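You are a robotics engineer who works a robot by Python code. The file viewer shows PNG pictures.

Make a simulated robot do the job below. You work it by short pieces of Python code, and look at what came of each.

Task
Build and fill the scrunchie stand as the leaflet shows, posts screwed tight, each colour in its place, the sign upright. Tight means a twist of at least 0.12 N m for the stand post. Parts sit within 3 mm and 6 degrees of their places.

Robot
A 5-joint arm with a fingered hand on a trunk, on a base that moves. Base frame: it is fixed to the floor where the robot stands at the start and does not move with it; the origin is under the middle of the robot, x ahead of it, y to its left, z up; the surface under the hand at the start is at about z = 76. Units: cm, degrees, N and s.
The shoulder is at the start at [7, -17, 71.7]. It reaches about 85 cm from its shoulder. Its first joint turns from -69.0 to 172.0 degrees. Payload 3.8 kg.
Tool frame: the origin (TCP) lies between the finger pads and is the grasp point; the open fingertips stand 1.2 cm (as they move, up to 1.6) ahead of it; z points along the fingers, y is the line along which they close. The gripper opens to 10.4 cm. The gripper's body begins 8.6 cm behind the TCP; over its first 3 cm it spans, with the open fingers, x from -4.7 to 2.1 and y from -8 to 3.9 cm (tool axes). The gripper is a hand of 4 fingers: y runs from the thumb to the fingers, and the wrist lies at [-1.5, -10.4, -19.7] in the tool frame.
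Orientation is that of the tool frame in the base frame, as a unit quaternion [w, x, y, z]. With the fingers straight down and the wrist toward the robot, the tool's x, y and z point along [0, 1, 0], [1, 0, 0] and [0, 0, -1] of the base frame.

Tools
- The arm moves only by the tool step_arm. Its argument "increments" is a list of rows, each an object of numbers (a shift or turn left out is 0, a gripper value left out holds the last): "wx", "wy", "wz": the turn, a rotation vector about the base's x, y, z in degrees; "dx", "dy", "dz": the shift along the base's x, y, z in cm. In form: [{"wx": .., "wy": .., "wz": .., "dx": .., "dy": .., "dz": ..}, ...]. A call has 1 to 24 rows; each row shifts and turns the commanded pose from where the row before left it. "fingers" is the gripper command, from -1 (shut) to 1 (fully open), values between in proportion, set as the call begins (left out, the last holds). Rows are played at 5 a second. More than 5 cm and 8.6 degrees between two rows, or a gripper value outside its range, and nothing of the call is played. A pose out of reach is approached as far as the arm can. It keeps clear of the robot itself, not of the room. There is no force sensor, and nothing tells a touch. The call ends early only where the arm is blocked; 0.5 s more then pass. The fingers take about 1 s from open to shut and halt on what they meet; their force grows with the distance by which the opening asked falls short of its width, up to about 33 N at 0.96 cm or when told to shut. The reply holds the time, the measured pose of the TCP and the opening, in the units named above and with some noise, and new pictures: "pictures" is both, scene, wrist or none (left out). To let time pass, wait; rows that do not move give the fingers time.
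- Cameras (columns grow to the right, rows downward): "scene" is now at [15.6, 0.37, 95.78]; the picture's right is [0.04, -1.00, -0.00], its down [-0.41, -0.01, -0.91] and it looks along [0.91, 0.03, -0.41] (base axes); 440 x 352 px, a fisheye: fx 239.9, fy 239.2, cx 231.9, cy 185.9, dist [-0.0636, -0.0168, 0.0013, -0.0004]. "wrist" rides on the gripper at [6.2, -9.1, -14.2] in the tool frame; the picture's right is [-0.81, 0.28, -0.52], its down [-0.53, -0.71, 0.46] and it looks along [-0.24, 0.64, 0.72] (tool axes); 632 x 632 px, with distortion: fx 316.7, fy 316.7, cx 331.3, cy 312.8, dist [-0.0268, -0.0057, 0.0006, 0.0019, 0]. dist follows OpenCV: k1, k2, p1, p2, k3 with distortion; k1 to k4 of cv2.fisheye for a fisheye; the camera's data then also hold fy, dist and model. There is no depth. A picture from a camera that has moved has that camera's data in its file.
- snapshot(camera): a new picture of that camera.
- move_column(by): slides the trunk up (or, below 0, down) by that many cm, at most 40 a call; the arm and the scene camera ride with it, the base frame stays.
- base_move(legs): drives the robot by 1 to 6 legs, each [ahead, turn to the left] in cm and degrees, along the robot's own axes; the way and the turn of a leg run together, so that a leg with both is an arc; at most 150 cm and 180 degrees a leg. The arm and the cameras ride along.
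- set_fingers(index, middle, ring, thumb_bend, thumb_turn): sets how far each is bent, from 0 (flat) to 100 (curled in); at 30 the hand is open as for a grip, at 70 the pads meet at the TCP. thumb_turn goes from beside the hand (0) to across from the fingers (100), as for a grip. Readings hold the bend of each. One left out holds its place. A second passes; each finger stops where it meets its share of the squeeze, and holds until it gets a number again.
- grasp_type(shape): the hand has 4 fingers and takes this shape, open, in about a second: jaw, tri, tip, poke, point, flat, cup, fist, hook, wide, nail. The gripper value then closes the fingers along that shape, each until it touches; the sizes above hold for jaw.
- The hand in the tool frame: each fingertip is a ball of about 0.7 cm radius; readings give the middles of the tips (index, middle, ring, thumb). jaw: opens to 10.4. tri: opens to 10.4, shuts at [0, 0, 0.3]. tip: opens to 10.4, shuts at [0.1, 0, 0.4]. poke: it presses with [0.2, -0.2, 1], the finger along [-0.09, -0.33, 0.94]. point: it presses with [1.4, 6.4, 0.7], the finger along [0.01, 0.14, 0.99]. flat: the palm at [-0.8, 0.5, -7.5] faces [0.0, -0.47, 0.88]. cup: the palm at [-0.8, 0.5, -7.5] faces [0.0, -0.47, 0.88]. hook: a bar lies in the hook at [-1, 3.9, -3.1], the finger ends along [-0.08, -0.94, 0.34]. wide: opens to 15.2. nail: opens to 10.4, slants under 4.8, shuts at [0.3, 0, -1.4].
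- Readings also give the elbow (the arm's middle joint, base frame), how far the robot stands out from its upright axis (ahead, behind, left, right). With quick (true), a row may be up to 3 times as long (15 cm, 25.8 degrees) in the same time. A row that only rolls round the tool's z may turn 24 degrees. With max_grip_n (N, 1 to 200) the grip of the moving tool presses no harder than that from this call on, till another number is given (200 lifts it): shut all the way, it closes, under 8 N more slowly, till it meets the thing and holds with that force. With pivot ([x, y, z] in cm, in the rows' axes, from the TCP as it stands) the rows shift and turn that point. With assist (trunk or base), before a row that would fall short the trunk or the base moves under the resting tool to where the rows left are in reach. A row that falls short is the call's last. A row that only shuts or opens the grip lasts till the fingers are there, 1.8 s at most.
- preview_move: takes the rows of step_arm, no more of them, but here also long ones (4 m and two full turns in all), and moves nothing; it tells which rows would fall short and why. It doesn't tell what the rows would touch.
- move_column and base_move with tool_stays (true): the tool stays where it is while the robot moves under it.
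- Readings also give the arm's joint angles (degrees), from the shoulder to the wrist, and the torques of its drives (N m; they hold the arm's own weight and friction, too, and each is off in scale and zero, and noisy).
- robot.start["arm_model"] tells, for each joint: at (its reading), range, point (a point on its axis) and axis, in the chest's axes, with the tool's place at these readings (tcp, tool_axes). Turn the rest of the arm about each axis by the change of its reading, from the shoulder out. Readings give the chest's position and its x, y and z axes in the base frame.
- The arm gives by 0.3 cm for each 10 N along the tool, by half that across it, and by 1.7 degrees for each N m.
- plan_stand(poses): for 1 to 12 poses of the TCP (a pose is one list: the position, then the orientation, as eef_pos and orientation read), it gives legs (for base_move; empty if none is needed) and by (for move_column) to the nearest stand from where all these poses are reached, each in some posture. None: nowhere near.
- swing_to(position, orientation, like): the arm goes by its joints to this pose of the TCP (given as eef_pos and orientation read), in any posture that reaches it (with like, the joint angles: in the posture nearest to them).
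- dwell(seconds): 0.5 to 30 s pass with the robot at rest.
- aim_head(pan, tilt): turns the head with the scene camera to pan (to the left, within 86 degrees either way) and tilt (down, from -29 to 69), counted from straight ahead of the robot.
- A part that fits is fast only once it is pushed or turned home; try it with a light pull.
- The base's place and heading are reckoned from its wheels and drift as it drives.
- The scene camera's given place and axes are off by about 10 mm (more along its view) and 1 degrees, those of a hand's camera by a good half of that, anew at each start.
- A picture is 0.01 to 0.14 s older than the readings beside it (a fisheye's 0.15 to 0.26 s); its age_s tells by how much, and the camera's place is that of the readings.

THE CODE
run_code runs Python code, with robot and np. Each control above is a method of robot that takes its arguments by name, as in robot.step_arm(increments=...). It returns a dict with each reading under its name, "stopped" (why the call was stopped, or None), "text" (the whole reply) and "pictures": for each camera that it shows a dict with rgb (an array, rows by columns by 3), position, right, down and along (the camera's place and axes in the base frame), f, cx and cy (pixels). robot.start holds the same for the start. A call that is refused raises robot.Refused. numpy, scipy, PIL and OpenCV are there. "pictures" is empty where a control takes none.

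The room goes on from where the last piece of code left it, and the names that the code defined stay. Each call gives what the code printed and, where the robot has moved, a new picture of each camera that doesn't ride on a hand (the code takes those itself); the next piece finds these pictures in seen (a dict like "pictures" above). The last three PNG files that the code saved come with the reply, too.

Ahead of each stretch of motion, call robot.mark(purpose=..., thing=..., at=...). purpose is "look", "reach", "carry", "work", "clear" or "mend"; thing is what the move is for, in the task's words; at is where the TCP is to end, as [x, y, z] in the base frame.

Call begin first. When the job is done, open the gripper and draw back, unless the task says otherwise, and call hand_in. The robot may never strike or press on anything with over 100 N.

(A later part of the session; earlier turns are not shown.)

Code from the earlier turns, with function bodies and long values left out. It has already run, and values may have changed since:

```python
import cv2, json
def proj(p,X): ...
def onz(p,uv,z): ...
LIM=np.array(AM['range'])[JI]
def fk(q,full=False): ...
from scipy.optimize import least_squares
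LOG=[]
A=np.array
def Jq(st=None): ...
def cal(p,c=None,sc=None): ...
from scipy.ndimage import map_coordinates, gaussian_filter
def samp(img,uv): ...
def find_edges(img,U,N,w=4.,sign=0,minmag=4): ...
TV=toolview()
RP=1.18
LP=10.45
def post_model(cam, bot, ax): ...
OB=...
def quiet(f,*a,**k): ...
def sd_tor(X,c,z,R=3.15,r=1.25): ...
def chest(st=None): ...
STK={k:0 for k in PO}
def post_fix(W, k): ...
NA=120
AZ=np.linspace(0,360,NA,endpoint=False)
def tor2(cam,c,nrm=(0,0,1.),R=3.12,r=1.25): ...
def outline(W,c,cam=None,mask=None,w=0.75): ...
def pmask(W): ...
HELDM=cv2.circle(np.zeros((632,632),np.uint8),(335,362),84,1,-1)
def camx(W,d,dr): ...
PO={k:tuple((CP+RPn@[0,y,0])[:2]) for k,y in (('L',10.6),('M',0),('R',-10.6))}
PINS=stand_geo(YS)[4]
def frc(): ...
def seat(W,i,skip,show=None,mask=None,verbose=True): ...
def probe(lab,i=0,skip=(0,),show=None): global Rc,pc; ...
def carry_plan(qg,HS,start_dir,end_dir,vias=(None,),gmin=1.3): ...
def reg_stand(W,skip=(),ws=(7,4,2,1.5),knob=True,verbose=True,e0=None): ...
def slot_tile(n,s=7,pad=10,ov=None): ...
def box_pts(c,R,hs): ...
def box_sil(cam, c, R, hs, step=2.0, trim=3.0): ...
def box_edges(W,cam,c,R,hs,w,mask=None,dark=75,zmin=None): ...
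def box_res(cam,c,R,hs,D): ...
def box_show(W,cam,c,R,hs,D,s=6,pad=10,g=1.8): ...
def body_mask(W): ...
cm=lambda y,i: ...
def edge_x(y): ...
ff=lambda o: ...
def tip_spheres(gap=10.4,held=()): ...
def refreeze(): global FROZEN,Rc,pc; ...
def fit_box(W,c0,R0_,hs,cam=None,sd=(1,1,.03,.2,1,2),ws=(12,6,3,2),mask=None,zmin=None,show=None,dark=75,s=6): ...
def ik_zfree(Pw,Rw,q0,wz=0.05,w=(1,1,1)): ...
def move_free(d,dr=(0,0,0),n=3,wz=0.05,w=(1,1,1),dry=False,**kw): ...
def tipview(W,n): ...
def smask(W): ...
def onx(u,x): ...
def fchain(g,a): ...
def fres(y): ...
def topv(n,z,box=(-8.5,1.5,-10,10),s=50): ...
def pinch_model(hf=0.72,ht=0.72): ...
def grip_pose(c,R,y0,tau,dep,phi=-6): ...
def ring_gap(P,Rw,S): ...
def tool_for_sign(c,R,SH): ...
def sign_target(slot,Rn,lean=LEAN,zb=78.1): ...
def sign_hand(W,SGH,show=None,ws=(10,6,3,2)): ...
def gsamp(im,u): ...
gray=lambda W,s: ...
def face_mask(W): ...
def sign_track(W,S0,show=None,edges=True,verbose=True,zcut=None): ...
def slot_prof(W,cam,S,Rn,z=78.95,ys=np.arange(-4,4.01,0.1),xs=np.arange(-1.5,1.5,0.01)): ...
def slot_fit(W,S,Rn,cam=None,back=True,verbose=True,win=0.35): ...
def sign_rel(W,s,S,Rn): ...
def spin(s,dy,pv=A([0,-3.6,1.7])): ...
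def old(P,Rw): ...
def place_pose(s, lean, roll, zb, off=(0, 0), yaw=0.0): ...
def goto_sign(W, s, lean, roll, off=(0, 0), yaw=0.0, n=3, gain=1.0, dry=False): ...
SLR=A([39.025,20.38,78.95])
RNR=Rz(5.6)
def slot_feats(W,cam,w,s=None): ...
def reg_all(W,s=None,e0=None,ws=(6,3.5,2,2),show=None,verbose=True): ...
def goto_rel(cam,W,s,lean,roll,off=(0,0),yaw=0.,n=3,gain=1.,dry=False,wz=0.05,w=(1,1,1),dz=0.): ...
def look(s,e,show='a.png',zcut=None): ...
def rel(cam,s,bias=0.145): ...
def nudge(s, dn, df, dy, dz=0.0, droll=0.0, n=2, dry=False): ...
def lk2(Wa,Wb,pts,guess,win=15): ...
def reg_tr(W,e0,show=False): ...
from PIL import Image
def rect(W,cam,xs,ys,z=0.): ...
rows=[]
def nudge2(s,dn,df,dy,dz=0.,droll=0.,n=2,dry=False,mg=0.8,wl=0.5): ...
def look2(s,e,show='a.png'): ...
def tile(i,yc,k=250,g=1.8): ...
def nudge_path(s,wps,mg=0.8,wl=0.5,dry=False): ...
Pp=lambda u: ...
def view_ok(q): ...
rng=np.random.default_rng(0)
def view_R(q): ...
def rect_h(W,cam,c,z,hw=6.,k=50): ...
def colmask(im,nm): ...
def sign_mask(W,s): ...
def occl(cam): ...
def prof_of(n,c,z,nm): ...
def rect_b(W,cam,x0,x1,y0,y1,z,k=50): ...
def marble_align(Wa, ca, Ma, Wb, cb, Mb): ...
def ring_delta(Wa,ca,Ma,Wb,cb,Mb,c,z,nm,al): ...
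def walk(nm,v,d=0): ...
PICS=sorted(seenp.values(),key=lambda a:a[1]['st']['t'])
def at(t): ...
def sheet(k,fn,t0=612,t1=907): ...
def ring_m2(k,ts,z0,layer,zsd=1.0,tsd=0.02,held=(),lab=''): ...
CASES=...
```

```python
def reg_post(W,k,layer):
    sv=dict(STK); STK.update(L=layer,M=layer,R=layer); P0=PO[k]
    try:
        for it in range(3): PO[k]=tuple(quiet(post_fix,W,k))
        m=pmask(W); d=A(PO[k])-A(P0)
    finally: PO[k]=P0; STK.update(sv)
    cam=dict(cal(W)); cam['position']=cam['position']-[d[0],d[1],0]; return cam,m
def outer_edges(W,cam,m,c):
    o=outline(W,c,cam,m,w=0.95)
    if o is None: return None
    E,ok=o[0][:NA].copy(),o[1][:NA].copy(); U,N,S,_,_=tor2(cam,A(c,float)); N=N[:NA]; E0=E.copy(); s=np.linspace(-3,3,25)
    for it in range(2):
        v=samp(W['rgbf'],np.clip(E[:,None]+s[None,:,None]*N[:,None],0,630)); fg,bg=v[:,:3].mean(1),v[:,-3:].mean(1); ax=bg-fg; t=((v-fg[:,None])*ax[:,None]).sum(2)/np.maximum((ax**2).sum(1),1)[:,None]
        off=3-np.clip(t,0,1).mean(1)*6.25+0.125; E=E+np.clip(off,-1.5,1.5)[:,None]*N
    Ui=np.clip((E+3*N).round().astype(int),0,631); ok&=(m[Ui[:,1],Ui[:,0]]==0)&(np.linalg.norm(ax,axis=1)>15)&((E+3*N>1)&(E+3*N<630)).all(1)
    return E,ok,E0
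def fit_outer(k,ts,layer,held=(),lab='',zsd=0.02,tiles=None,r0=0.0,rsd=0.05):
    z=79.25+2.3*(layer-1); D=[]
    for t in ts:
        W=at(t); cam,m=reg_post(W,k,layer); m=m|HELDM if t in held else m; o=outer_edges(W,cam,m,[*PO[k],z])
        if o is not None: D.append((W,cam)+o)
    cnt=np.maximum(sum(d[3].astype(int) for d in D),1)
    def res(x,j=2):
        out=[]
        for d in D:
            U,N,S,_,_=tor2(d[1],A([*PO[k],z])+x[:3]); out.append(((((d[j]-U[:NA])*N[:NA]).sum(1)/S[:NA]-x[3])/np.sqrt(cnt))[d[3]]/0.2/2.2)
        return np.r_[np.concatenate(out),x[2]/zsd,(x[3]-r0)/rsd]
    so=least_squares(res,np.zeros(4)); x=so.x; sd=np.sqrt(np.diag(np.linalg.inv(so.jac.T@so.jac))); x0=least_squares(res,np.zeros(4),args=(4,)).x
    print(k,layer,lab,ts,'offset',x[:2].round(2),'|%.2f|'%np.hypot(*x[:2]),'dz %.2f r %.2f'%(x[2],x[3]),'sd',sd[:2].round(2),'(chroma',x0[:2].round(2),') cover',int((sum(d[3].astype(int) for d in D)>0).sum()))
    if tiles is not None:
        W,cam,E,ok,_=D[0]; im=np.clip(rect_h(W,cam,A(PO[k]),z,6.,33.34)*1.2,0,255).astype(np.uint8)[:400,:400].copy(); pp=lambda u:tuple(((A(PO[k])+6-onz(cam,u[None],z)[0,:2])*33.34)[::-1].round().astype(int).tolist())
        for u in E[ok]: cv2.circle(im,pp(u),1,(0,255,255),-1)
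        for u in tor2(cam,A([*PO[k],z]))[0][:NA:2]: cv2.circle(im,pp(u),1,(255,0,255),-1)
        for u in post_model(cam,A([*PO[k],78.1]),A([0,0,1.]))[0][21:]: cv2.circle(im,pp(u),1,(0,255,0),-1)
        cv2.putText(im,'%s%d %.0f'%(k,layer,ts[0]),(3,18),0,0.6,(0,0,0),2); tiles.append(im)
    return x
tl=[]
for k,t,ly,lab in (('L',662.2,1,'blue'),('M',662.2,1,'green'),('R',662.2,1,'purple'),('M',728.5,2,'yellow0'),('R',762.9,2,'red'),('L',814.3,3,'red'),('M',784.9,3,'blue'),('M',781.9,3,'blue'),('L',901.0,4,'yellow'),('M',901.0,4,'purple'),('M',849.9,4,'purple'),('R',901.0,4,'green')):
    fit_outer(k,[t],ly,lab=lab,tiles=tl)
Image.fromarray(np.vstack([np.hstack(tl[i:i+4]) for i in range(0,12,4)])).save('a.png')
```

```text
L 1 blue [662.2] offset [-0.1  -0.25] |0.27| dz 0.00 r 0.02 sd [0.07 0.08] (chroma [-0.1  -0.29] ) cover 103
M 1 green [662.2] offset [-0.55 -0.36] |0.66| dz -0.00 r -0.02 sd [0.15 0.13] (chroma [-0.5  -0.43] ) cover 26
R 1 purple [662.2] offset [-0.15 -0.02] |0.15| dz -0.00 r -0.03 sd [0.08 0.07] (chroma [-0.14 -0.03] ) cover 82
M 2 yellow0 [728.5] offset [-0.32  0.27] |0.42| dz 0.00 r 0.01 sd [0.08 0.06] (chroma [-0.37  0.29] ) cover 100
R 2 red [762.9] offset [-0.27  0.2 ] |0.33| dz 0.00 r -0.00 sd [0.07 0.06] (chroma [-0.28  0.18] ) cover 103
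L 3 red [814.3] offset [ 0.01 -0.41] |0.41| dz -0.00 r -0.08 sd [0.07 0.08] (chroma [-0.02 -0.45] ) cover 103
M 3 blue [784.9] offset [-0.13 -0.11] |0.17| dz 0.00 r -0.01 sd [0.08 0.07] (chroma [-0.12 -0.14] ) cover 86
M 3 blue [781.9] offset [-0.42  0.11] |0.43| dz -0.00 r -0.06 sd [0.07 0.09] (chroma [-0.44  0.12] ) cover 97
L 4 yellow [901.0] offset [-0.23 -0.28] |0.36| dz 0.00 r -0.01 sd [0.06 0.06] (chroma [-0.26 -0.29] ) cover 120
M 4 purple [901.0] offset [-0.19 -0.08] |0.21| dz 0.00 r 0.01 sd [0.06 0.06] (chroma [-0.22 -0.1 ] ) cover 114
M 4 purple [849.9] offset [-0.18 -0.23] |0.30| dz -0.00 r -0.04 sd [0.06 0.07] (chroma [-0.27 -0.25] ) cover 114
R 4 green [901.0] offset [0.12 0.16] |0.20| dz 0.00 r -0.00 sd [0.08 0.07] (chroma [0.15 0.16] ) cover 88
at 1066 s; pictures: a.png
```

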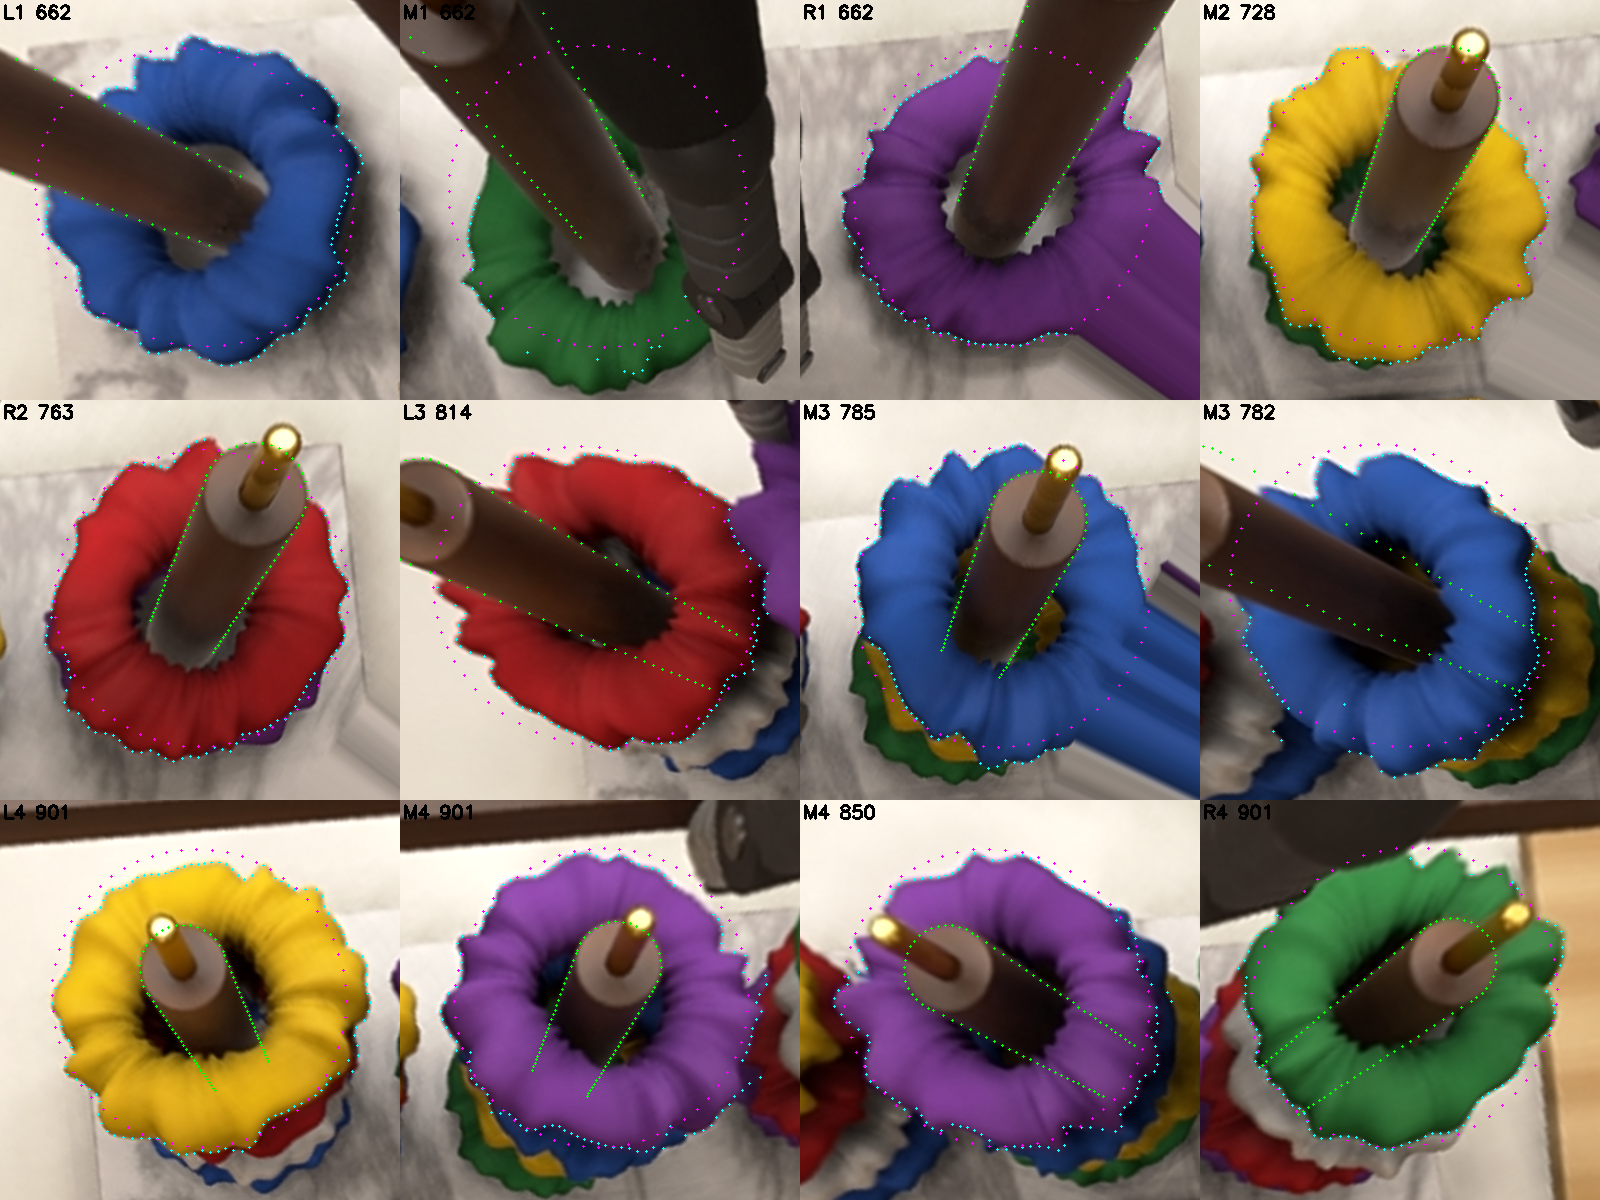

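```python
print(RP,LP,A(PINS).round(2)); UPv=A([0,0,1.]); PC={k:A(PINS[i][:2],float) for i,k in enumerate('LMR')}
TPL={'L':[650,690,729.5,829],'M':[660,700,765,814],'R':[615,715,780,846]}   # when each layer was on its post
def layers_at(t): return {k:int(sum(t>=a for a in v)) for k,v in TPL.items()}
HELD_T=(612.7,728.5,762.9,778.8,812.8,827.9,844.9)
def brown(v):
    r,g,b=v[...,0]+1,v[...,1]+1,v[...,2]+1; return (g/r>0.55)&(g/r<0.92)&(b/r>0.35)&(b/r<0.86)&(r<190)
def reg_posts(W,show=None):
    t=W['st']['t']; ly=layers_at(t); hm=(body_mask(W)|(HELDM if any(abs(t-h_)<0.2 for h_ in HELD_T) else 0)).astype(np.uint8); img=gaussian_filter(W['rgbf'],(0.5,0.5,0)); c0=cal(W); ks=[]
    fr=np.r_[np.zeros(21),np.tile(np.linspace(0.03,0.98,26),2),np.ones(21)]
    def vis(U): Ui=np.clip(U.round().astype(int),0,631); return (hm[Ui[:,1],Ui[:,0]]==0)&(U>5).all(1)&(U<626).all(1)
    for k in 'LMR':
        U,N,tag=post_model(c0,A([*PC[k],78.1]),UPv); ok=(tag>0)&vis(U)&(fr>min(0.8,0.225*ly[k]+0.05))
        if ok.sum()>10: ks.append((k,ok))
    best=(-1,None)
    for dx in np.arange(-0.9,0.91,0.1):
        for dy in np.arange(-0.9,0.91,0.1):
            sc=0
            for k,ok in ks:
                if (dx,dy)==(-0.9,-0.9): globals()['_b'+k]=post_model(c0,A([*PC[k],78.1]),UPv); globals()['_x'+k]=(post_model(c0,A([*(PC[k]-[.5,0]),78.1]),UPv)[0]-globals()['_b'+k][0])/.5; globals()['_y'+k]=(post_model(c0,A([*(PC[k]-[0,.5]),78.1]),UPv)[0]-globals()['_b'+k][0])/.5
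                U,N,_=globals()['_b'+k]; U=(U+dx*globals()['_x'+k]+dy*globals()['_y'+k])[ok]; N=N[ok]; a,b=samp(img,np.clip(U-1.3*N,0,630)[:,None])[:,0],samp(img,np.clip(U+1.3*N,0,630)[:,None])[:,0]
                sc+=(np.minimum(np.linalg.norm(a-b,axis=1),50)*(0.3+brown(a)*1.0-0.3*brown(b))).sum()
            if sc>best[0]: best=(sc,(dx,dy))
    e=np.r_[best[1],0,0,0,0]; sd=A([.6,.6,.1,.15,.15,.4])
    for w in (2.5,1.5,1.5):
        D=[]
        for k,ok in ks:
            U,N,_=post_model(camx(W,e[:3],e[3:]),A([*PC[k],78.1]),UPv); E,o=find_edges(img,U,N,w,sign=0,minmag=8); D.append((k,E,N,ok&o&vis(U)))
        def parts(y): c=camx(W,y[:3],y[3:]); return [((E-post_model(c,A([*PC[k],78.1]),UPv)[0])*N).sum(1)[o] for k,E,N,o in D]
        e=least_squares(lambda y:np.r_[np.concatenate(parts(y))/0.5,y/sd],e,loss='soft_l1').x
    cam=camx(W,e[:3],e[3:]); print('%.1f'%t,e.round(2),[(d[0],len(r),round(float(np.median(abs(r))),2)) for d,r in zip(D,parts(e)) if len(r)])
    m=hm.copy()
    for k in 'LMR':
        U=post_model(cam,A([*PC[k],78.1]),UPv)[0][21:][fr[21:]>0.22*ly[k]-0.1]; U=np.vstack([U,proj(cam,A([[*PC[k],91.2]]))])
        if (np.abs(U)<3000).all(): mm=np.zeros_like(m); cv2.fillConvexPoly(mm,cv2.convexHull(U.round().astype(np.int32)),1); m|=cv2.dilate(mm,np.ones((5,5),np.uint8))
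    return cam,m
TS=[662.2,707.2,709.8,713.4,720.0,728.5,731.1,733.5,735.2,742.6,746.9,762.9,765.3,778.8,781.9,784.9,787.4,797.5,812.8,814.3,816.4,827.9,834.4,844.9,847.7,849.9,852.3,901.0]
RG={t:reg_posts(at(t)) for t in TS}
```

```text
1.18 10.45 [[44.43 31.54 89.53]
 [45.44 21.01 89.54]
 [46.48 10.43 89.54]]
662.2 [ 0.33 -0.35 -0.13  0.09 -0.03 -0.28] [('L', 56, 0.14), ('M', 12, 0.37), ('R', 52, 0.45)]
707.2 [ 0.32 -0.05 -0.01 -0.05 -0.   -0.44] [('L', 19, 0.13), ('M', 44, 0.23)]
709.8 [ 0.41 -0.37 -0.2  -0.09  0.08 -0.01] [('M', 28, 0.14)]
713.4 [ 0.42 -0.38 -0.16 -0.03  0.03 -0.01] [('M', 30, 0.12)]
720.0 [ 0.23 -0.91 -0.04 -0.04 -0.   -0.23] [('M', 4, 0.16), ('R', 21, 0.24)]
728.5 [ 0.44 -0.37 -0.23 -0.04  0.02 -0.01] [('M', 46, 0.15)]
731.1 [ 0.35 -0.44 -0.31 -0.02  0.05 -0.02] [('M', 42, 0.13)]
733.5 [ 0.29 -0.38  0.01  0.04 -0.05 -0.33] [('L', 31, 0.18), ('M', 20, 0.14), ('R', 46, 0.36)]
735.2 [ 0.34 -0.41  0.01 -0.09  0.05  0.12] [('L', 32, 0.15), ('R', 23, 0.43)]
742.6 [ 0.4  -0.38  0.02 -0.2   0.07  0.17] [('L', 32, 0.15), ('R', 26, 0.37)]
746.9 [ 0.33 -0.47  0.05 -0.03 -0.08 -0.18] [('L', 32, 0.25), ('M', 22, 0.15), ('R', 44, 0.39)]
762.9 [ 0.27 -0.24  0.   -0.06 -0.02 -0.34] [('L', 31, 0.36), ('R', 45, 0.54)]
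765.3 [ 0.46 -0.6   0.14  0.01 -0.01  0.53] [('L', 31, 0.14), ('R', 23, 0.31)]
778.8 [ 0.34 -0.47 -0.01  0.02  0.02 -0.33] [('L', 31, 0.14), ('M', 32, 0.18)]
781.9 [ 0.32 -0.38  0.01 -0.13 -0.07 -0.36] [('L', 31, 0.14), ('M', 32, 0.16), ('R', 12, 0.15)]
784.9 [ 0.31 -0.04  0.02 -0.07  0.01 -0.42] [('L', 14, 0.17), ('M', 33, 0.26)]
787.4 [ 0.52 -0.27 -0.14 -0.01  0.04 -0.01] [('M', 28, 0.13)]
797.5 [ 0.48 -0.31 -0.25 -0.05  0.06 -0.01] [('M', 31, 0.19)]
812.8 [ 0.31 -0.44  0.04  0.41 -0.03 -0.03] [('L', 30, 0.45), ('R', 34, 0.37)]
814.3 [ 0.18 -0.25  0.04 -0.01 -0.07 -0.29] [('L', 32, 0.17), ('M', 13, 0.55), ('R', 31, 0.36)]
816.4 [ 0.39 -0.34  0.03 -0.07 -0.11 -0.33] [('L', 32, 0.13), ('M', 13, 0.54), ('R', 30, 0.35)]
827.9 [ 0.2  -0.24 -0.01 -0.01  0.   -0.01] [('M', 28, 0.15)]
834.4 [ 0.3  -0.06 -0.04  0.03 -0.   -0.36] [('L', 13, 0.24), ('M', 26, 0.29)]
844.9 [ 0.27 -0.48  0.    0.1   0.01 -0.21] [('L', 26, 0.17), ('M', 26, 0.19)]
847.7 [ 0.29 -0.42  0.    0.1  -0.01 -0.21] [('L', 26, 0.14), ('M', 23, 0.29), ('R', 13, 0.19)]
849.9 [ 0.39 -0.43 -0.01  0.02  0.01 -0.26] [('L', 27, 0.15), ('M', 26, 0.25), ('R', 13, 0.18)]
852.3 [-0.26 -0.25  0.03 -0.01 -0.02 -0.06] [('R', 24, 0.14)]
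901.0 [ 0.   -0.1   0.07 -0.05 -0.04 -0.11] [('L', 31, 0.5), ('M', 29, 0.12), ('R', 25, 0.23)]
at 1066 s; pictures: none, as the robot has not moved
```

```python
def local_cam(t,k):
    W=at(t); cam,m=RG[t]; ly=layers_at(t)[k]; hm=(body_mask(W)|(HELDM if any(abs(t-h_)<0.2 for h_ in HELD_T) else 0)).astype(np.uint8); img=gaussian_filter(W['rgbf'],(0.5,0.5,0)); fr=np.r_[np.zeros(21),np.tile(np.linspace(0.03,0.98,26),2),np.ones(21)]; x=np.zeros(2)
    def cm(x): c=dict(cam); c['position']=cam['position']+[x[0],x[1],0]; return c
    for w in (2.5,1.5):
        U,N,tag=post_model(cm(x),A([*PC[k],78.1]),UPv); E,ok=find_edges(img,U,N,w,sign=0,minmag=8); Ui=np.clip(U.round().astype(int),0,631); ok&=(tag>0)&(hm[Ui[:,1],Ui[:,0]]==0)&(U>5).all(1)&(U<626).all(1)&(fr>min(0.8,0.225*ly+0.05))
        x=least_squares(lambda y:np.r_[((E-post_model(cm(y),A([*PC[k],78.1]),UPv)[0])*N).sum(1)[ok]/0.6,y/0.12],x,loss='soft_l1').x
    return W,cm(x),m
_a=np.radians(AZ); HB=np.c_[np.cos(2*_a),np.sin(2*_a),np.cos(3*_a),np.sin(3*_a),np.cos(4*_a),np.sin(4*_a)]
def gather(k,layer,ts,edge=None):
    z=79.25+2.3*(layer-1); D=[]
    for t in ts:
        W,cam,m=local_cam(t,k); o=(edge or outer_edges)(W,cam,m,[*PC[k],z])
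        if o is None or o[1].sum()<5: continue
        D.append((t,W,cam,o[0],o[1]))
    return D
def solve_ring(k,layer,D,lab='',tiles=None,quiet_=False):
    z=79.25+2.3*(layer-1); c=A([*PC[k],z]); rows=[]; cnt=np.maximum(sum(d[4].astype(int) for d in D),1)
    for j,(t,W,cam,E,ok) in enumerate(D):
        U,N,S,_,_=tor2(cam,c); U,N,S=U[:NA],N[:NA],S[:NA]; e=((E-U)*N).sum(1)/S
        J=np.stack([((tor2(cam,c+0.1*v)[0][:NA]-U)*N).sum(1)/S/0.1 for v in np.eye(3)],1); jr=J[:,0]*np.cos(_a)+J[:,1]*np.sin(_a); V=np.zeros((NA,2*len(D))); V[:,2*j:2*j+2]=J[:,:2]
        rows.append((np.c_[J,np.ones(NA),HB*jr[:,None],HB*J[:,2:],V][ok],e[ok],(1/np.sqrt(cnt)**0.8/0.15/2.)[ok]))
    M=np.vstack([r[0] for r in rows]); e=np.concatenate([r[1] for r in rows]); w=np.concatenate([r[2] for r in rows]); pri=np.r_[1,1,0.06,0.04,.2,.2,.12,.12,.08,.08,.2,.2,.15,.15,.1,.1,np.full(2*len(D),0.06)]; ww=w.copy()
    for it in range(5):
        H=(M*ww[:,None]).T@(M*ww[:,None])+np.diag(1/pri**2); x=np.linalg.solve(H,(M*ww[:,None]**2).T@e); ww=w/np.sqrt(1+((e-M@x)/0.35)**2)
    sd=np.sqrt(np.diag(np.linalg.inv(H))); print(k,layer,lab,'offset',x[:2].round(2),'|%.2f|'%np.hypot(*x[:2]),'sd',sd[:2].round(2),'dz %.2f r %.2f'%(x[2],x[3]),'cover',int((sum(d[4].astype(int) for d in D)>0).sum()),[int(d[4].sum()) for d in D])
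    if tiles is not None:
        for t,W,cam,E,ok in D:
            im=np.clip(rect_h(W,cam,PC[k],z,6.,22.)*1.2,0,255).astype(np.uint8)[:264,:264].copy(); pp=lambda u:tuple(((PC[k]+6-onz(cam,u[None],z)[0,:2])*22.)[::-1].round().astype(int).tolist())
            for u in E[ok]: cv2.circle(im,pp(u),1,(0,255,255),-1)
            for u in post_model(cam,A([*PC[k],78.1]),UPv)[0][21::2]: im[np.clip(pp(u)[1],0,263),np.clip(pp(u)[0],0,263)]=(0,255,0)
            cv2.putText(im,'%s%d %.0f'%(k,layer,t),(3,16),0,0.5,(0,0,0),2); tiles.append(im)
    return x[:2],sd[:2]
tl=[]; EST={}
for k,ly,lab,ts in (('L',1,'blue',[662.2]),('M',1,'green',[662.2]),('R',1,'purple',[662.2]),('M',2,'yellow before',[707.2,713.4,728.5,731.1,733.5]),('M',2,'yellow',[742.6,746.9,762.9]),('R',2,'red',[720.0,733.5,742.6,762.9,765.3]),('L',3,'red',[797.5,812.8,814.3,816.4]),('M',3,'blue',[778.8,781.9,784.9,787.4,797.5]),('L',4,'yellow',[834.4,849.9,901.0]),('M',4,'purple',[827.9,834.4,849.9,901.0]),('R',4,'green',[849.9,852.3,901.0])):
    EST[k,ly]=solve_ring(k,ly,gather(k,ly,ts),lab,tl)
while len(tl)%6: tl.append(np.zeros((264,264,3),np.uint8))
Image.fromarray(np.vstack([np.hstack(tl[i:i+6]) for i in range(0,len(tl),6)])).save('a.png')
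```

```text
L 1 blue offset [-0.05 -0.21] |0.22| sd [0.11 0.12] dz -0.00 r -0.01 cover 102 [102]
M 1 green offset [-0.14  0.06] |0.15| sd [0.16 0.2 ] dz -0.00 r -0.00 cover 50 [50]
R 1 purple offset [-0.06 -0.12] |0.13| sd [0.12 0.11] dz -0.01 r -0.02 cover 66 [66]
M 2 yellow before offset [-0.3   0.26] |0.40| sd [0.08 0.06] dz -0.01 r -0.02 cover 100 [87, 54, 98, 55, 47]
M 2 yellow offset [ 0.04 -0.24] |0.25| sd [0.1 0.1] dz -0.00 r -0.00 cover 75 [49, 49, 56]
R 2 red offset [-0.1   0.11] |0.15| sd [0.06 0.05] dz -0.01 r 0.02 cover 120 [64, 90, 56, 103, 65]
L 3 red offset [ 0.05 -0.4 ] |0.41| sd [0.08 0.09] dz -0.02 r -0.04 cover 109 [52, 66, 102, 101]
M 3 blue offset [-0.11 -0.13] |0.17| sd [0.07 0.06] dz -0.02 r -0.01 cover 120 [63, 98, 83, 69, 57]
L 4 yellow offset [-0.22 -0.33] |0.40| sd [0.07 0.07] dz -0.02 r -0.03 cover 120 [60, 104, 120]
M 4 purple offset [-0.23 -0.09] |0.25| sd [0.06 0.06] dz -0.04 r -0.01 cover 120 [99, 64, 114, 114]
R 4 green offset [0.05 0.05] |0.07| sd [0.09 0.07] dz -0.03 r -0.01 cover 107 [68, 100, 88]
at 1066 s; pictures: a.png
```

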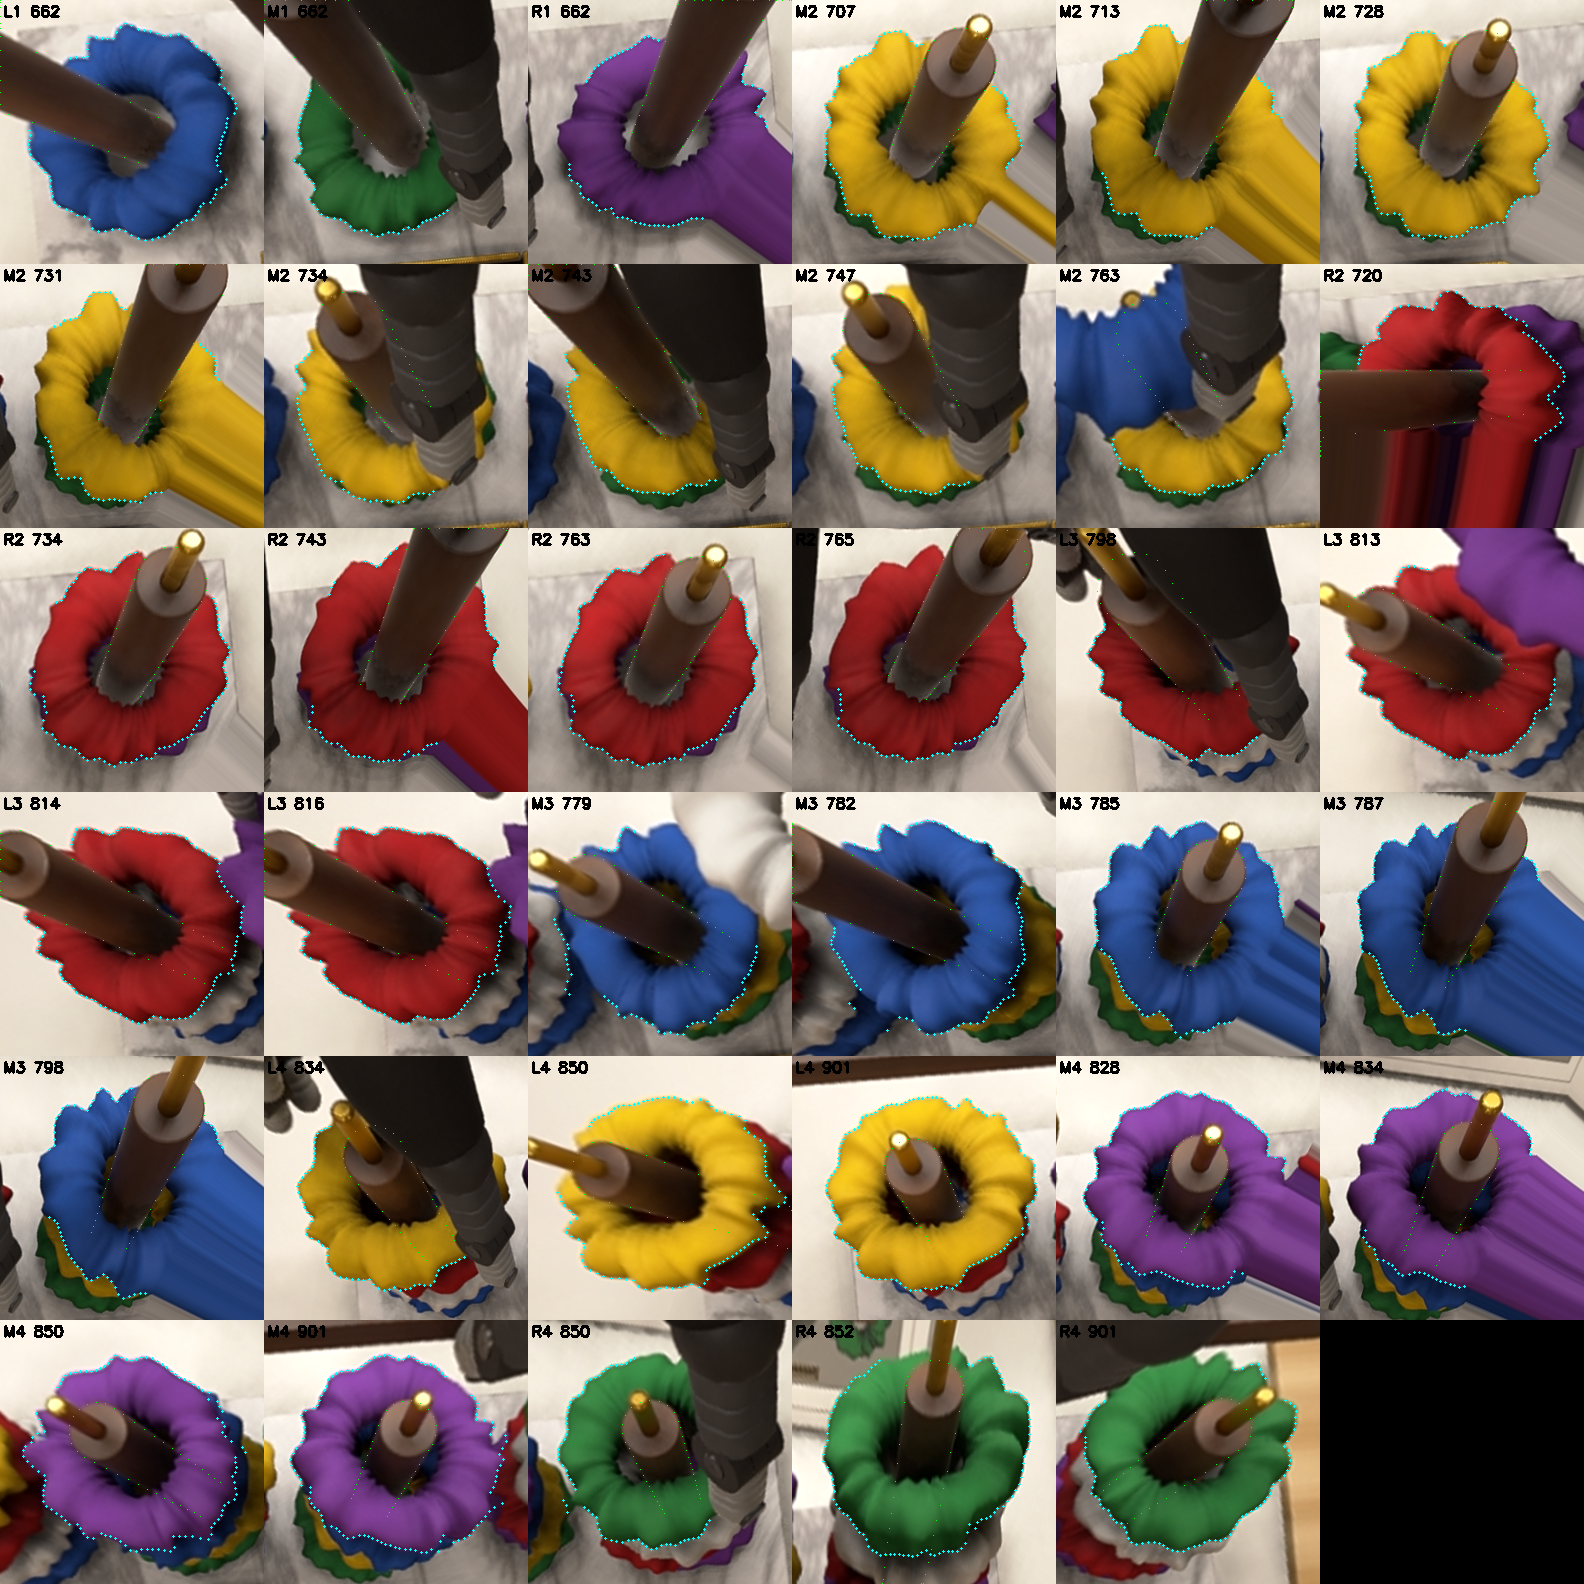

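```python
def white_edges(W,cam,m,c):
    U,N,S,_,_=tor2(cam,A(c,float)); U,N,S=U[:NA],N[:NA],S[:NA]; s=np.linspace(-0.9,0.9,73); Pp=U[:,None]+(s[None]*S[:,None])[...,None]*N[:,None]; v=samp(W['rgbf'],np.clip(Pp,0,630))+2
    ch=v/v.sum(2,keepdims=True); sat=np.linalg.norm(ch-A([0.37,0.335,0.295]),axis=2); col=sat>0.085; first=np.where(col.any(1),col.argmax(1),0); i=np.clip(first,0,72)
    ok=(first>4)&(first<68)&col[np.arange(NA),np.clip(first+4,0,72)]; E=Pp[np.arange(NA),i]; s2=np.linspace(-2.5,2.5,21)
    for it in range(2):
        g=samp(W['rgbf'],np.clip(E[:,None]+s2[None,:,None]*N[:,None],0,630))[...,1]; d=-np.diff(g,axis=1); d=np.maximum(d-0.4*d.max(1,keepdims=True),0); E=E+((d*(s2[1:]-0.125)).sum(1)/np.maximum(d.sum(1),1e-6))[:,None]*N
    for off in (-3,0,3): Ui=np.clip((E+off*N).round().astype(int),0,631); ok&=m[Ui[:,1],Ui[:,0]]==0
    ok&=((E>3)&(E<628)).all(1); return E,ok
tl=[]
EST['L',2]=solve_ring('L',2,gather('L',2,[713.4,728.5,731.1,733.5,742.6],white_edges),'white',tl)
solve_ring('L',2,gather('L',2,[827.9,834.4,901.0],white_edges),'white later',tl)
solve_ring('R',3,gather('R',3,[812.8,816.4,844.9,849.9,852.3,901.0],white_edges),'white',tl)
while len(tl)%6: tl.append(np.zeros((264,264,3),np.uint8))
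Image.fromarray(np.vstack([np.hstack(tl[i:i+6]) for i in range(0,len(tl),6)])).save('a.png')
rows=[]
for k,ts,z in (('L',(728.5,827.9,901.0),80.4),('M',(746.9,762.9,812.8),80.4),('R',(778.8,844.9,849.9),80.4)):
    r_=[]
    for t in ts:
        W,cam,m=local_cam(t,k); im=np.clip(rect_h(W,cam,PC[k],z,6.,41.67)*1.25,0,255).astype(np.uint8)[200:500,:500].copy(); im[::25,::4]=(0,255,255); im[::4,::25]=(0,255,255); cv2.putText(im,'%s %.0f'%(k,t),(3,16),0,0.5,(0,0,0),2); r_.append(im)
    rows.append(np.hstack(r_))
Image.fromarray(np.vstack(rows)).save('b.png')
```

```text
L 2 white offset [-0.06 -0.18] |0.19| sd [0.16 0.18] dz -0.00 r -0.00 cover 43 [13, 37, 19, 33]
Traceback (most recent call last):
  File "code466", line 11, in <module>
    solve_ring('L',2,gather('L',2,[827.9,834.4,901.0],white_edges),'white later',tl)
    ~~~~~~~~~~^^^^^^^^^^^^^^^^^^^^^^^^^^^^^^^^^^^^^^^^^^^^^^^^^^^^^^^^^^^^^^^^^^^^^^
  File "code465", line 22, in solve_ring
    M=np.vstack([r[0] for r in rows]); e=np.concatenate([r[1] for r in rows]); w=np.concatenate([r[2] for r in rows]); pri=np.r_[1,1,0.06,0.04,.2,.2,.12,.12,.08,.08,.2,.2,.15,.15,.1,.1,np.full(2*len(D),0.06)]; ww=w.copy()
ValueError: need at least one array to concatenate
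at 1066 s; pictures: none, as the robot has not moved
```

```python
rows=[]
for k,ts,z in (('L',(728.5,827.9,901.0),80.4),('M',(746.9,762.9,812.8),80.4),('R',(778.8,844.9,849.9),80.4)):
    r_=[]
    for t in ts:
        W,cam,m=local_cam(t,k); im=np.clip(rect_h(W,cam,PC[k],z,6.,41.67)*1.25,0,255).astype(np.uint8)[200:500,:500].copy(); im[::25,::4]=(0,255,255); im[::4,::25]=(0,255,255); cv2.putText(im,'%s %.0f'%(k,t),(3,16),0,0.5,(0,0,0),2); r_.append(im)
    rows.append(np.hstack(r_))
Image.fromarray(np.vstack(rows)).save('b.png')
while len(tl)%4: tl.append(np.zeros((264,264,3),np.uint8))
Image.fromarray(np.hstack(tl[:4])).resize((1584,396)).save('a.png')
print(robot.start['text'][:100]); print([ (l['t'],l['shape'],l['bend'],A(l['fingertips']).round(1).tolist()) for l in LOG if l.get('shape')=='tip'][-1:])
```

```text
t: 0.0
eef_pos: [58.94, -10.63, 98.15]
orientation: [0.0, 0.707, 0.707, 0.001]
finger_gap: 10.36
sha
[(1010.7, 'tip', [30.0, 93.0, 95.0, 34.0, 97.0], [[0.0, 5.8, 0.2], [-0.9, -0.3, -4.6], [-2.5, -0.7, -5.6], [0.0, -5.9, 0.2]])]
at 1066 s; pictures: b.png, a.png
```

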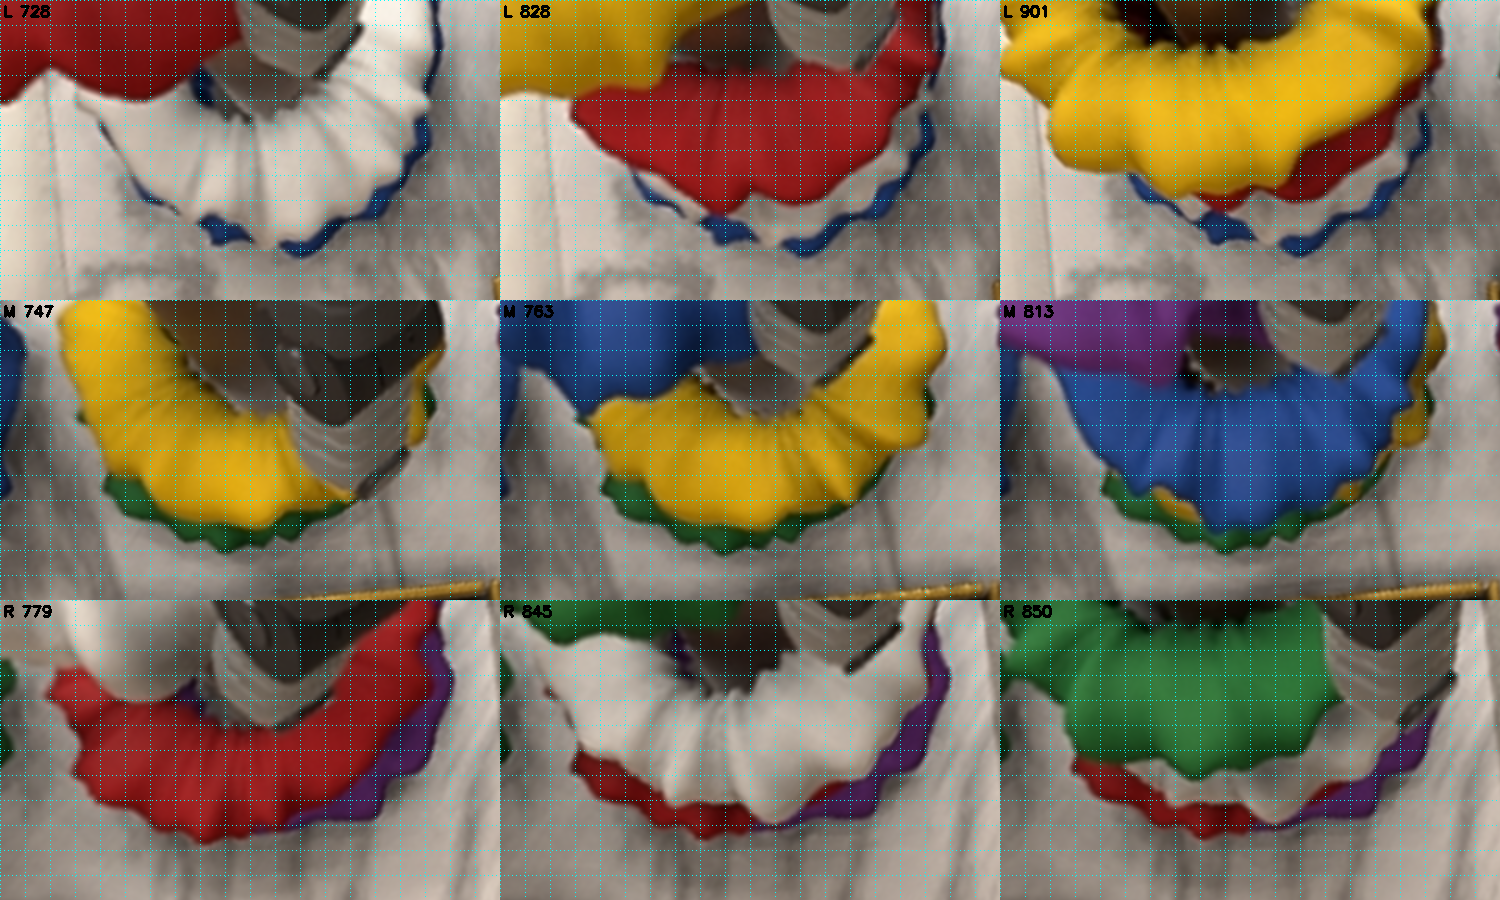

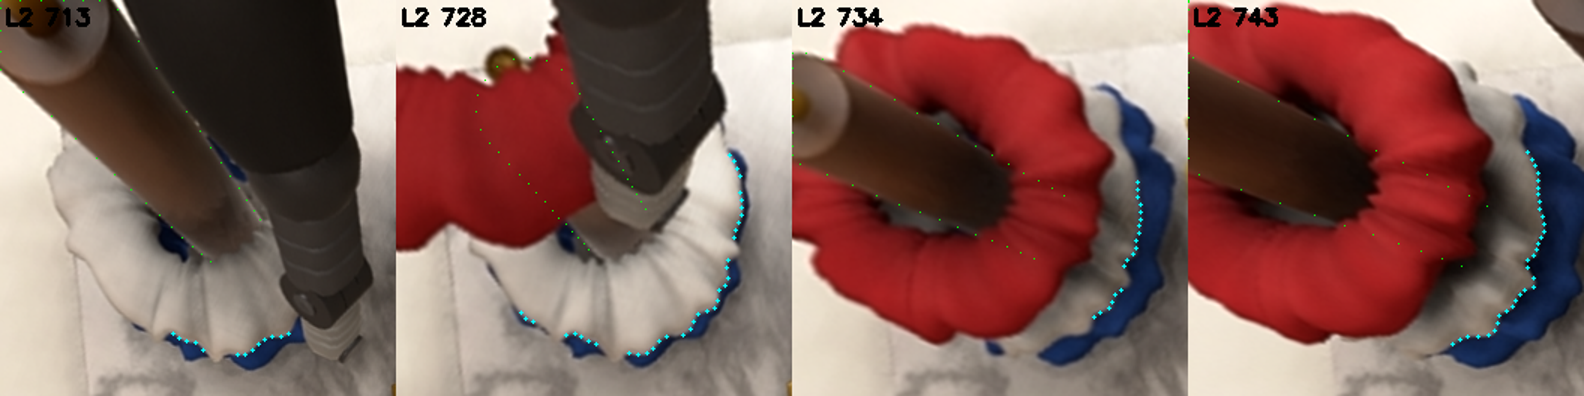

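```python
TIP=A([1.4,6.3,0.0])
def point_spheres(tip=TIP):
    S=[[-1.5,-10.4,-19.7,4.3],[-1.5,-7.5,-15.8,3.6],[6.2,-9.1,-15,3.0],[3,-8,-15,2.3]]
    for x in (-2.9,0.3): S+=[[x,3.2,-7.9,1.8],[x,1.2,-9.2,1.9],[x,-0.9,-10.35,1.9],[x,-3,-11.5,2.0],[x,-5.2,-12.7,2.1]]
    S+=[[0.5,-3.9,-8.2,1.9],[0.5,-3.3,-5,1.6],[0.5,-2,-3,1.6],[0.5,0,-2.8,1.6]]
    for x in (-0.9,-2.7): S+=[[x,3.0,-6.2,1.3],[x,2.4,-4.4,1.3],[x,0.5,-4.4,1.2],[x,-0.4,-6,1.1]]
    F=[[tip[0],tip[1]-0.14*d,tip[2]-d,min(0.74+0.07*d,1.15)] for d in (1.,1.8,2.6,3.4,4.2)]+[[1.25,5.2,-5.3,1.2],[1.1,4.5,-6.5,1.25]]
    return A(S+F+[[*tip,0.74]],float)
SP=point_spheres()
OFFS={'L':[(-.05,-.21),(-.06,-.18),(.03,-.37),(-.22,-.31)],'M':[(-.14,.06),(.04,-.24),(-.11,-.13),(-.23,-.09)],'R':[(.03,-.19),(0,.02),(.05,-.34),(.17,-.07)]}
def sd_box(X,c,R,hs): d=np.abs((X-c)@R)-hs; return np.linalg.norm(np.maximum(d,0),axis=1)+np.minimum(d.max(1),0)
def env(X,r):
    o={}
    for k in 'LMR':
        for j in range(4): o[k+str(j+1)]=sd_tor(X,PC[k]+OFFS[k][j],79.25+2.3*j,3.12,1.2)-r
        o['k'+k]=np.linalg.norm(X-A([*PC[k],90.9]),axis=1)-1.5-r
    o['bar']=OB['bar'](X)-r; o['sign']=sd_box(X,SLR+[0.1,0,1.55],RNR,A([0.6,5.5,2.6]))-r; o['leaf']=OB['leaf'](X)-r; o['table']=np.minimum(OB['table'](X),OB['marble'](X))-r; o['wall']=OB['wall'](X)-r
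    return o
def contact(k,n,z=83.7): n=A(n,float)/np.linalg.norm(n); return A([*(PC[k]+OFFS[k][2]-n*(4.27+0.74)),z]),n
pc,Rc=chest(); qn=Jq()
def solve_push(k,n,dzs=(None,),verbose=True,q_ref=None,dz_ref=0.,wz=0.1):
    T,n=contact(k,n); q_ref=qn if q_ref is None else q_ref; out=[]
    view=A([[*(PC[k]+4.4*A([np.cos(a),np.sin(a)])),z] for a in np.radians([130,180,215]) for z in (79.3,86.1)])
    def res(x):
        p,R=fk(x[:5]); P=pc+[0,0,x[5]]+Rc@p; Rw=Rc@R; X=P+SP[:,:3]@Rw.T; o=env(X,SP[:,3]); g=[]
        for nm,v in o.items():
            need=np.full(len(v),1.8)
            if nm[0]==k and nm[1].isdigit(): need[-8:]=[0.1,0.25,0.45,0.6,0.8,1.,1.,-9]
            else: need[-8:]=1.2
            g.append(np.maximum(need-v,0).max())
        u=proj(TV,(view-P)@Rw)
        return np.r_[(X[-1]-T)*20,A(g)*15,(x[:5]-q_ref)*A([1,1,1,.7,.4])*0.04,(x[5]-dz_ref)*wz,np.maximum(x[:5]-LIM[:,1]+4,0),np.maximum(LIM[:,0]+4-x[:5],0),np.maximum(np.abs(u-316)-280,0).ravel()*0.02]
    for it in range(12):
        x0=np.r_[q_ref+(rng.uniform(-1,1,5)*[20,20,15,20,50] if it else 0),dz_ref-8*rng.uniform()]; x0[:5]=np.clip(x0[:5],LIM[:,0]+4,LIM[:,1]-4); so=least_squares(res,x0,x_scale=[1,1,1,1,2,.5],max_nfev=60); out.append((so.cost,so.x))
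    out.sort(key=lambda a:a[0]); shown=[]
    for c_,x in out:
        if any(np.abs(x-y).max()<4 for y in shown) or len(shown)>2: continue
        shown.append(x); p,R=fk(x[:5]); P=pc+[0,0,x[5]]+Rc@p; Rw=Rc@R; X=P+SP[:,:3]@Rw.T; o=env(X[:-1],SP[:-1,3]); u=proj(TV,(view-P)@Rw)
        print(k,'cost %.2f'%c_,x.round(1),'tiperr',np.linalg.norm(X[-1]-T).round(2),'finger',(Rw@[0.01,.14,.99]).round(2),'y',Rw[:,1].round(2),'cam',(P+Rw@TV['position']-[*PC[k],83]).round(0),{a:round(float(v.min()),1) for a,v in o.items() if v.min()<1.6},u[[0,2,4,3]].round(0).tolist())
    return out[0][1]
xL=solve_push('L',(0.42,0.91),dz_ref=-8); xR=solve_push('R',(-0.15,0.99),dz_ref=-8); xM=solve_push('M',(0.7,0.7),dz_ref=-8)
```

```text
Traceback (most recent call last):
  File "code468", line 34, in solve_push
    x0=np.r_[q_ref+(rng.uniform(-1,1,5)*[20,20,15,20,50] if it else 0),dz_ref-8*rng.uniform()]; x0[:5]=np.clip(x0[:5],LIM[:,0]+4,LIM[:,1]-4); so=least_squares(res,x0,x_scale=[1,1,1,1,2,.5],max_nfev=60); out.append((so.cost,so.x))
                                                                                                                                                 ~~~~~~~~~~~~~^^^^^^^^^^^^^^^^^^^^^^^^^^^^^^^^^^^^^^^^^^^
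  File "code468", line 25, in res
    p,R=fk(x[:5]); P=pc+[0,0,x[5]]+Rc@p; Rw=Rc@R; X=P+SP[:,:3]@Rw.T; o=env(X,SP[:,3]); g=[]
                                                                       ~~~^^^^^^^^^^^
  File "code468", line 17, in env
    o['bar']=OB['bar'](X)-r; o['sign']=sd_box(X,SLR+[0.1,0,1.55],RNR,A([0.6,5.5,2.6]))-r; o['leaf']=OB['leaf'](X)-r; o['table']=np.minimum(OB['table'](X),OB['marble'](X))-r; o['wall']=OB['wall'](X)-r
                                                                                                                                           ~~~~~~~~~~~^^^
  File "code119", line 24, in <lambda>
    table=lambda X:sd_box(X,(35.3,-56,72),(100,130,76.4)),marble=lambda X:sd_box(X,(39.6,0.2,70),(53.1,33.3,78.2)),slot=lambda X:sd_box(X,(40,11,70),(42,22.5,79.5)),
                   ~~~~~~^^^^^^^^^^^^^^^^^^^^^^^^^^^^^^^^
TypeError: sd_box() missing 1 required positional argument: 'hs'
at 1066 s; pictures: none, as the robot has not moved
```

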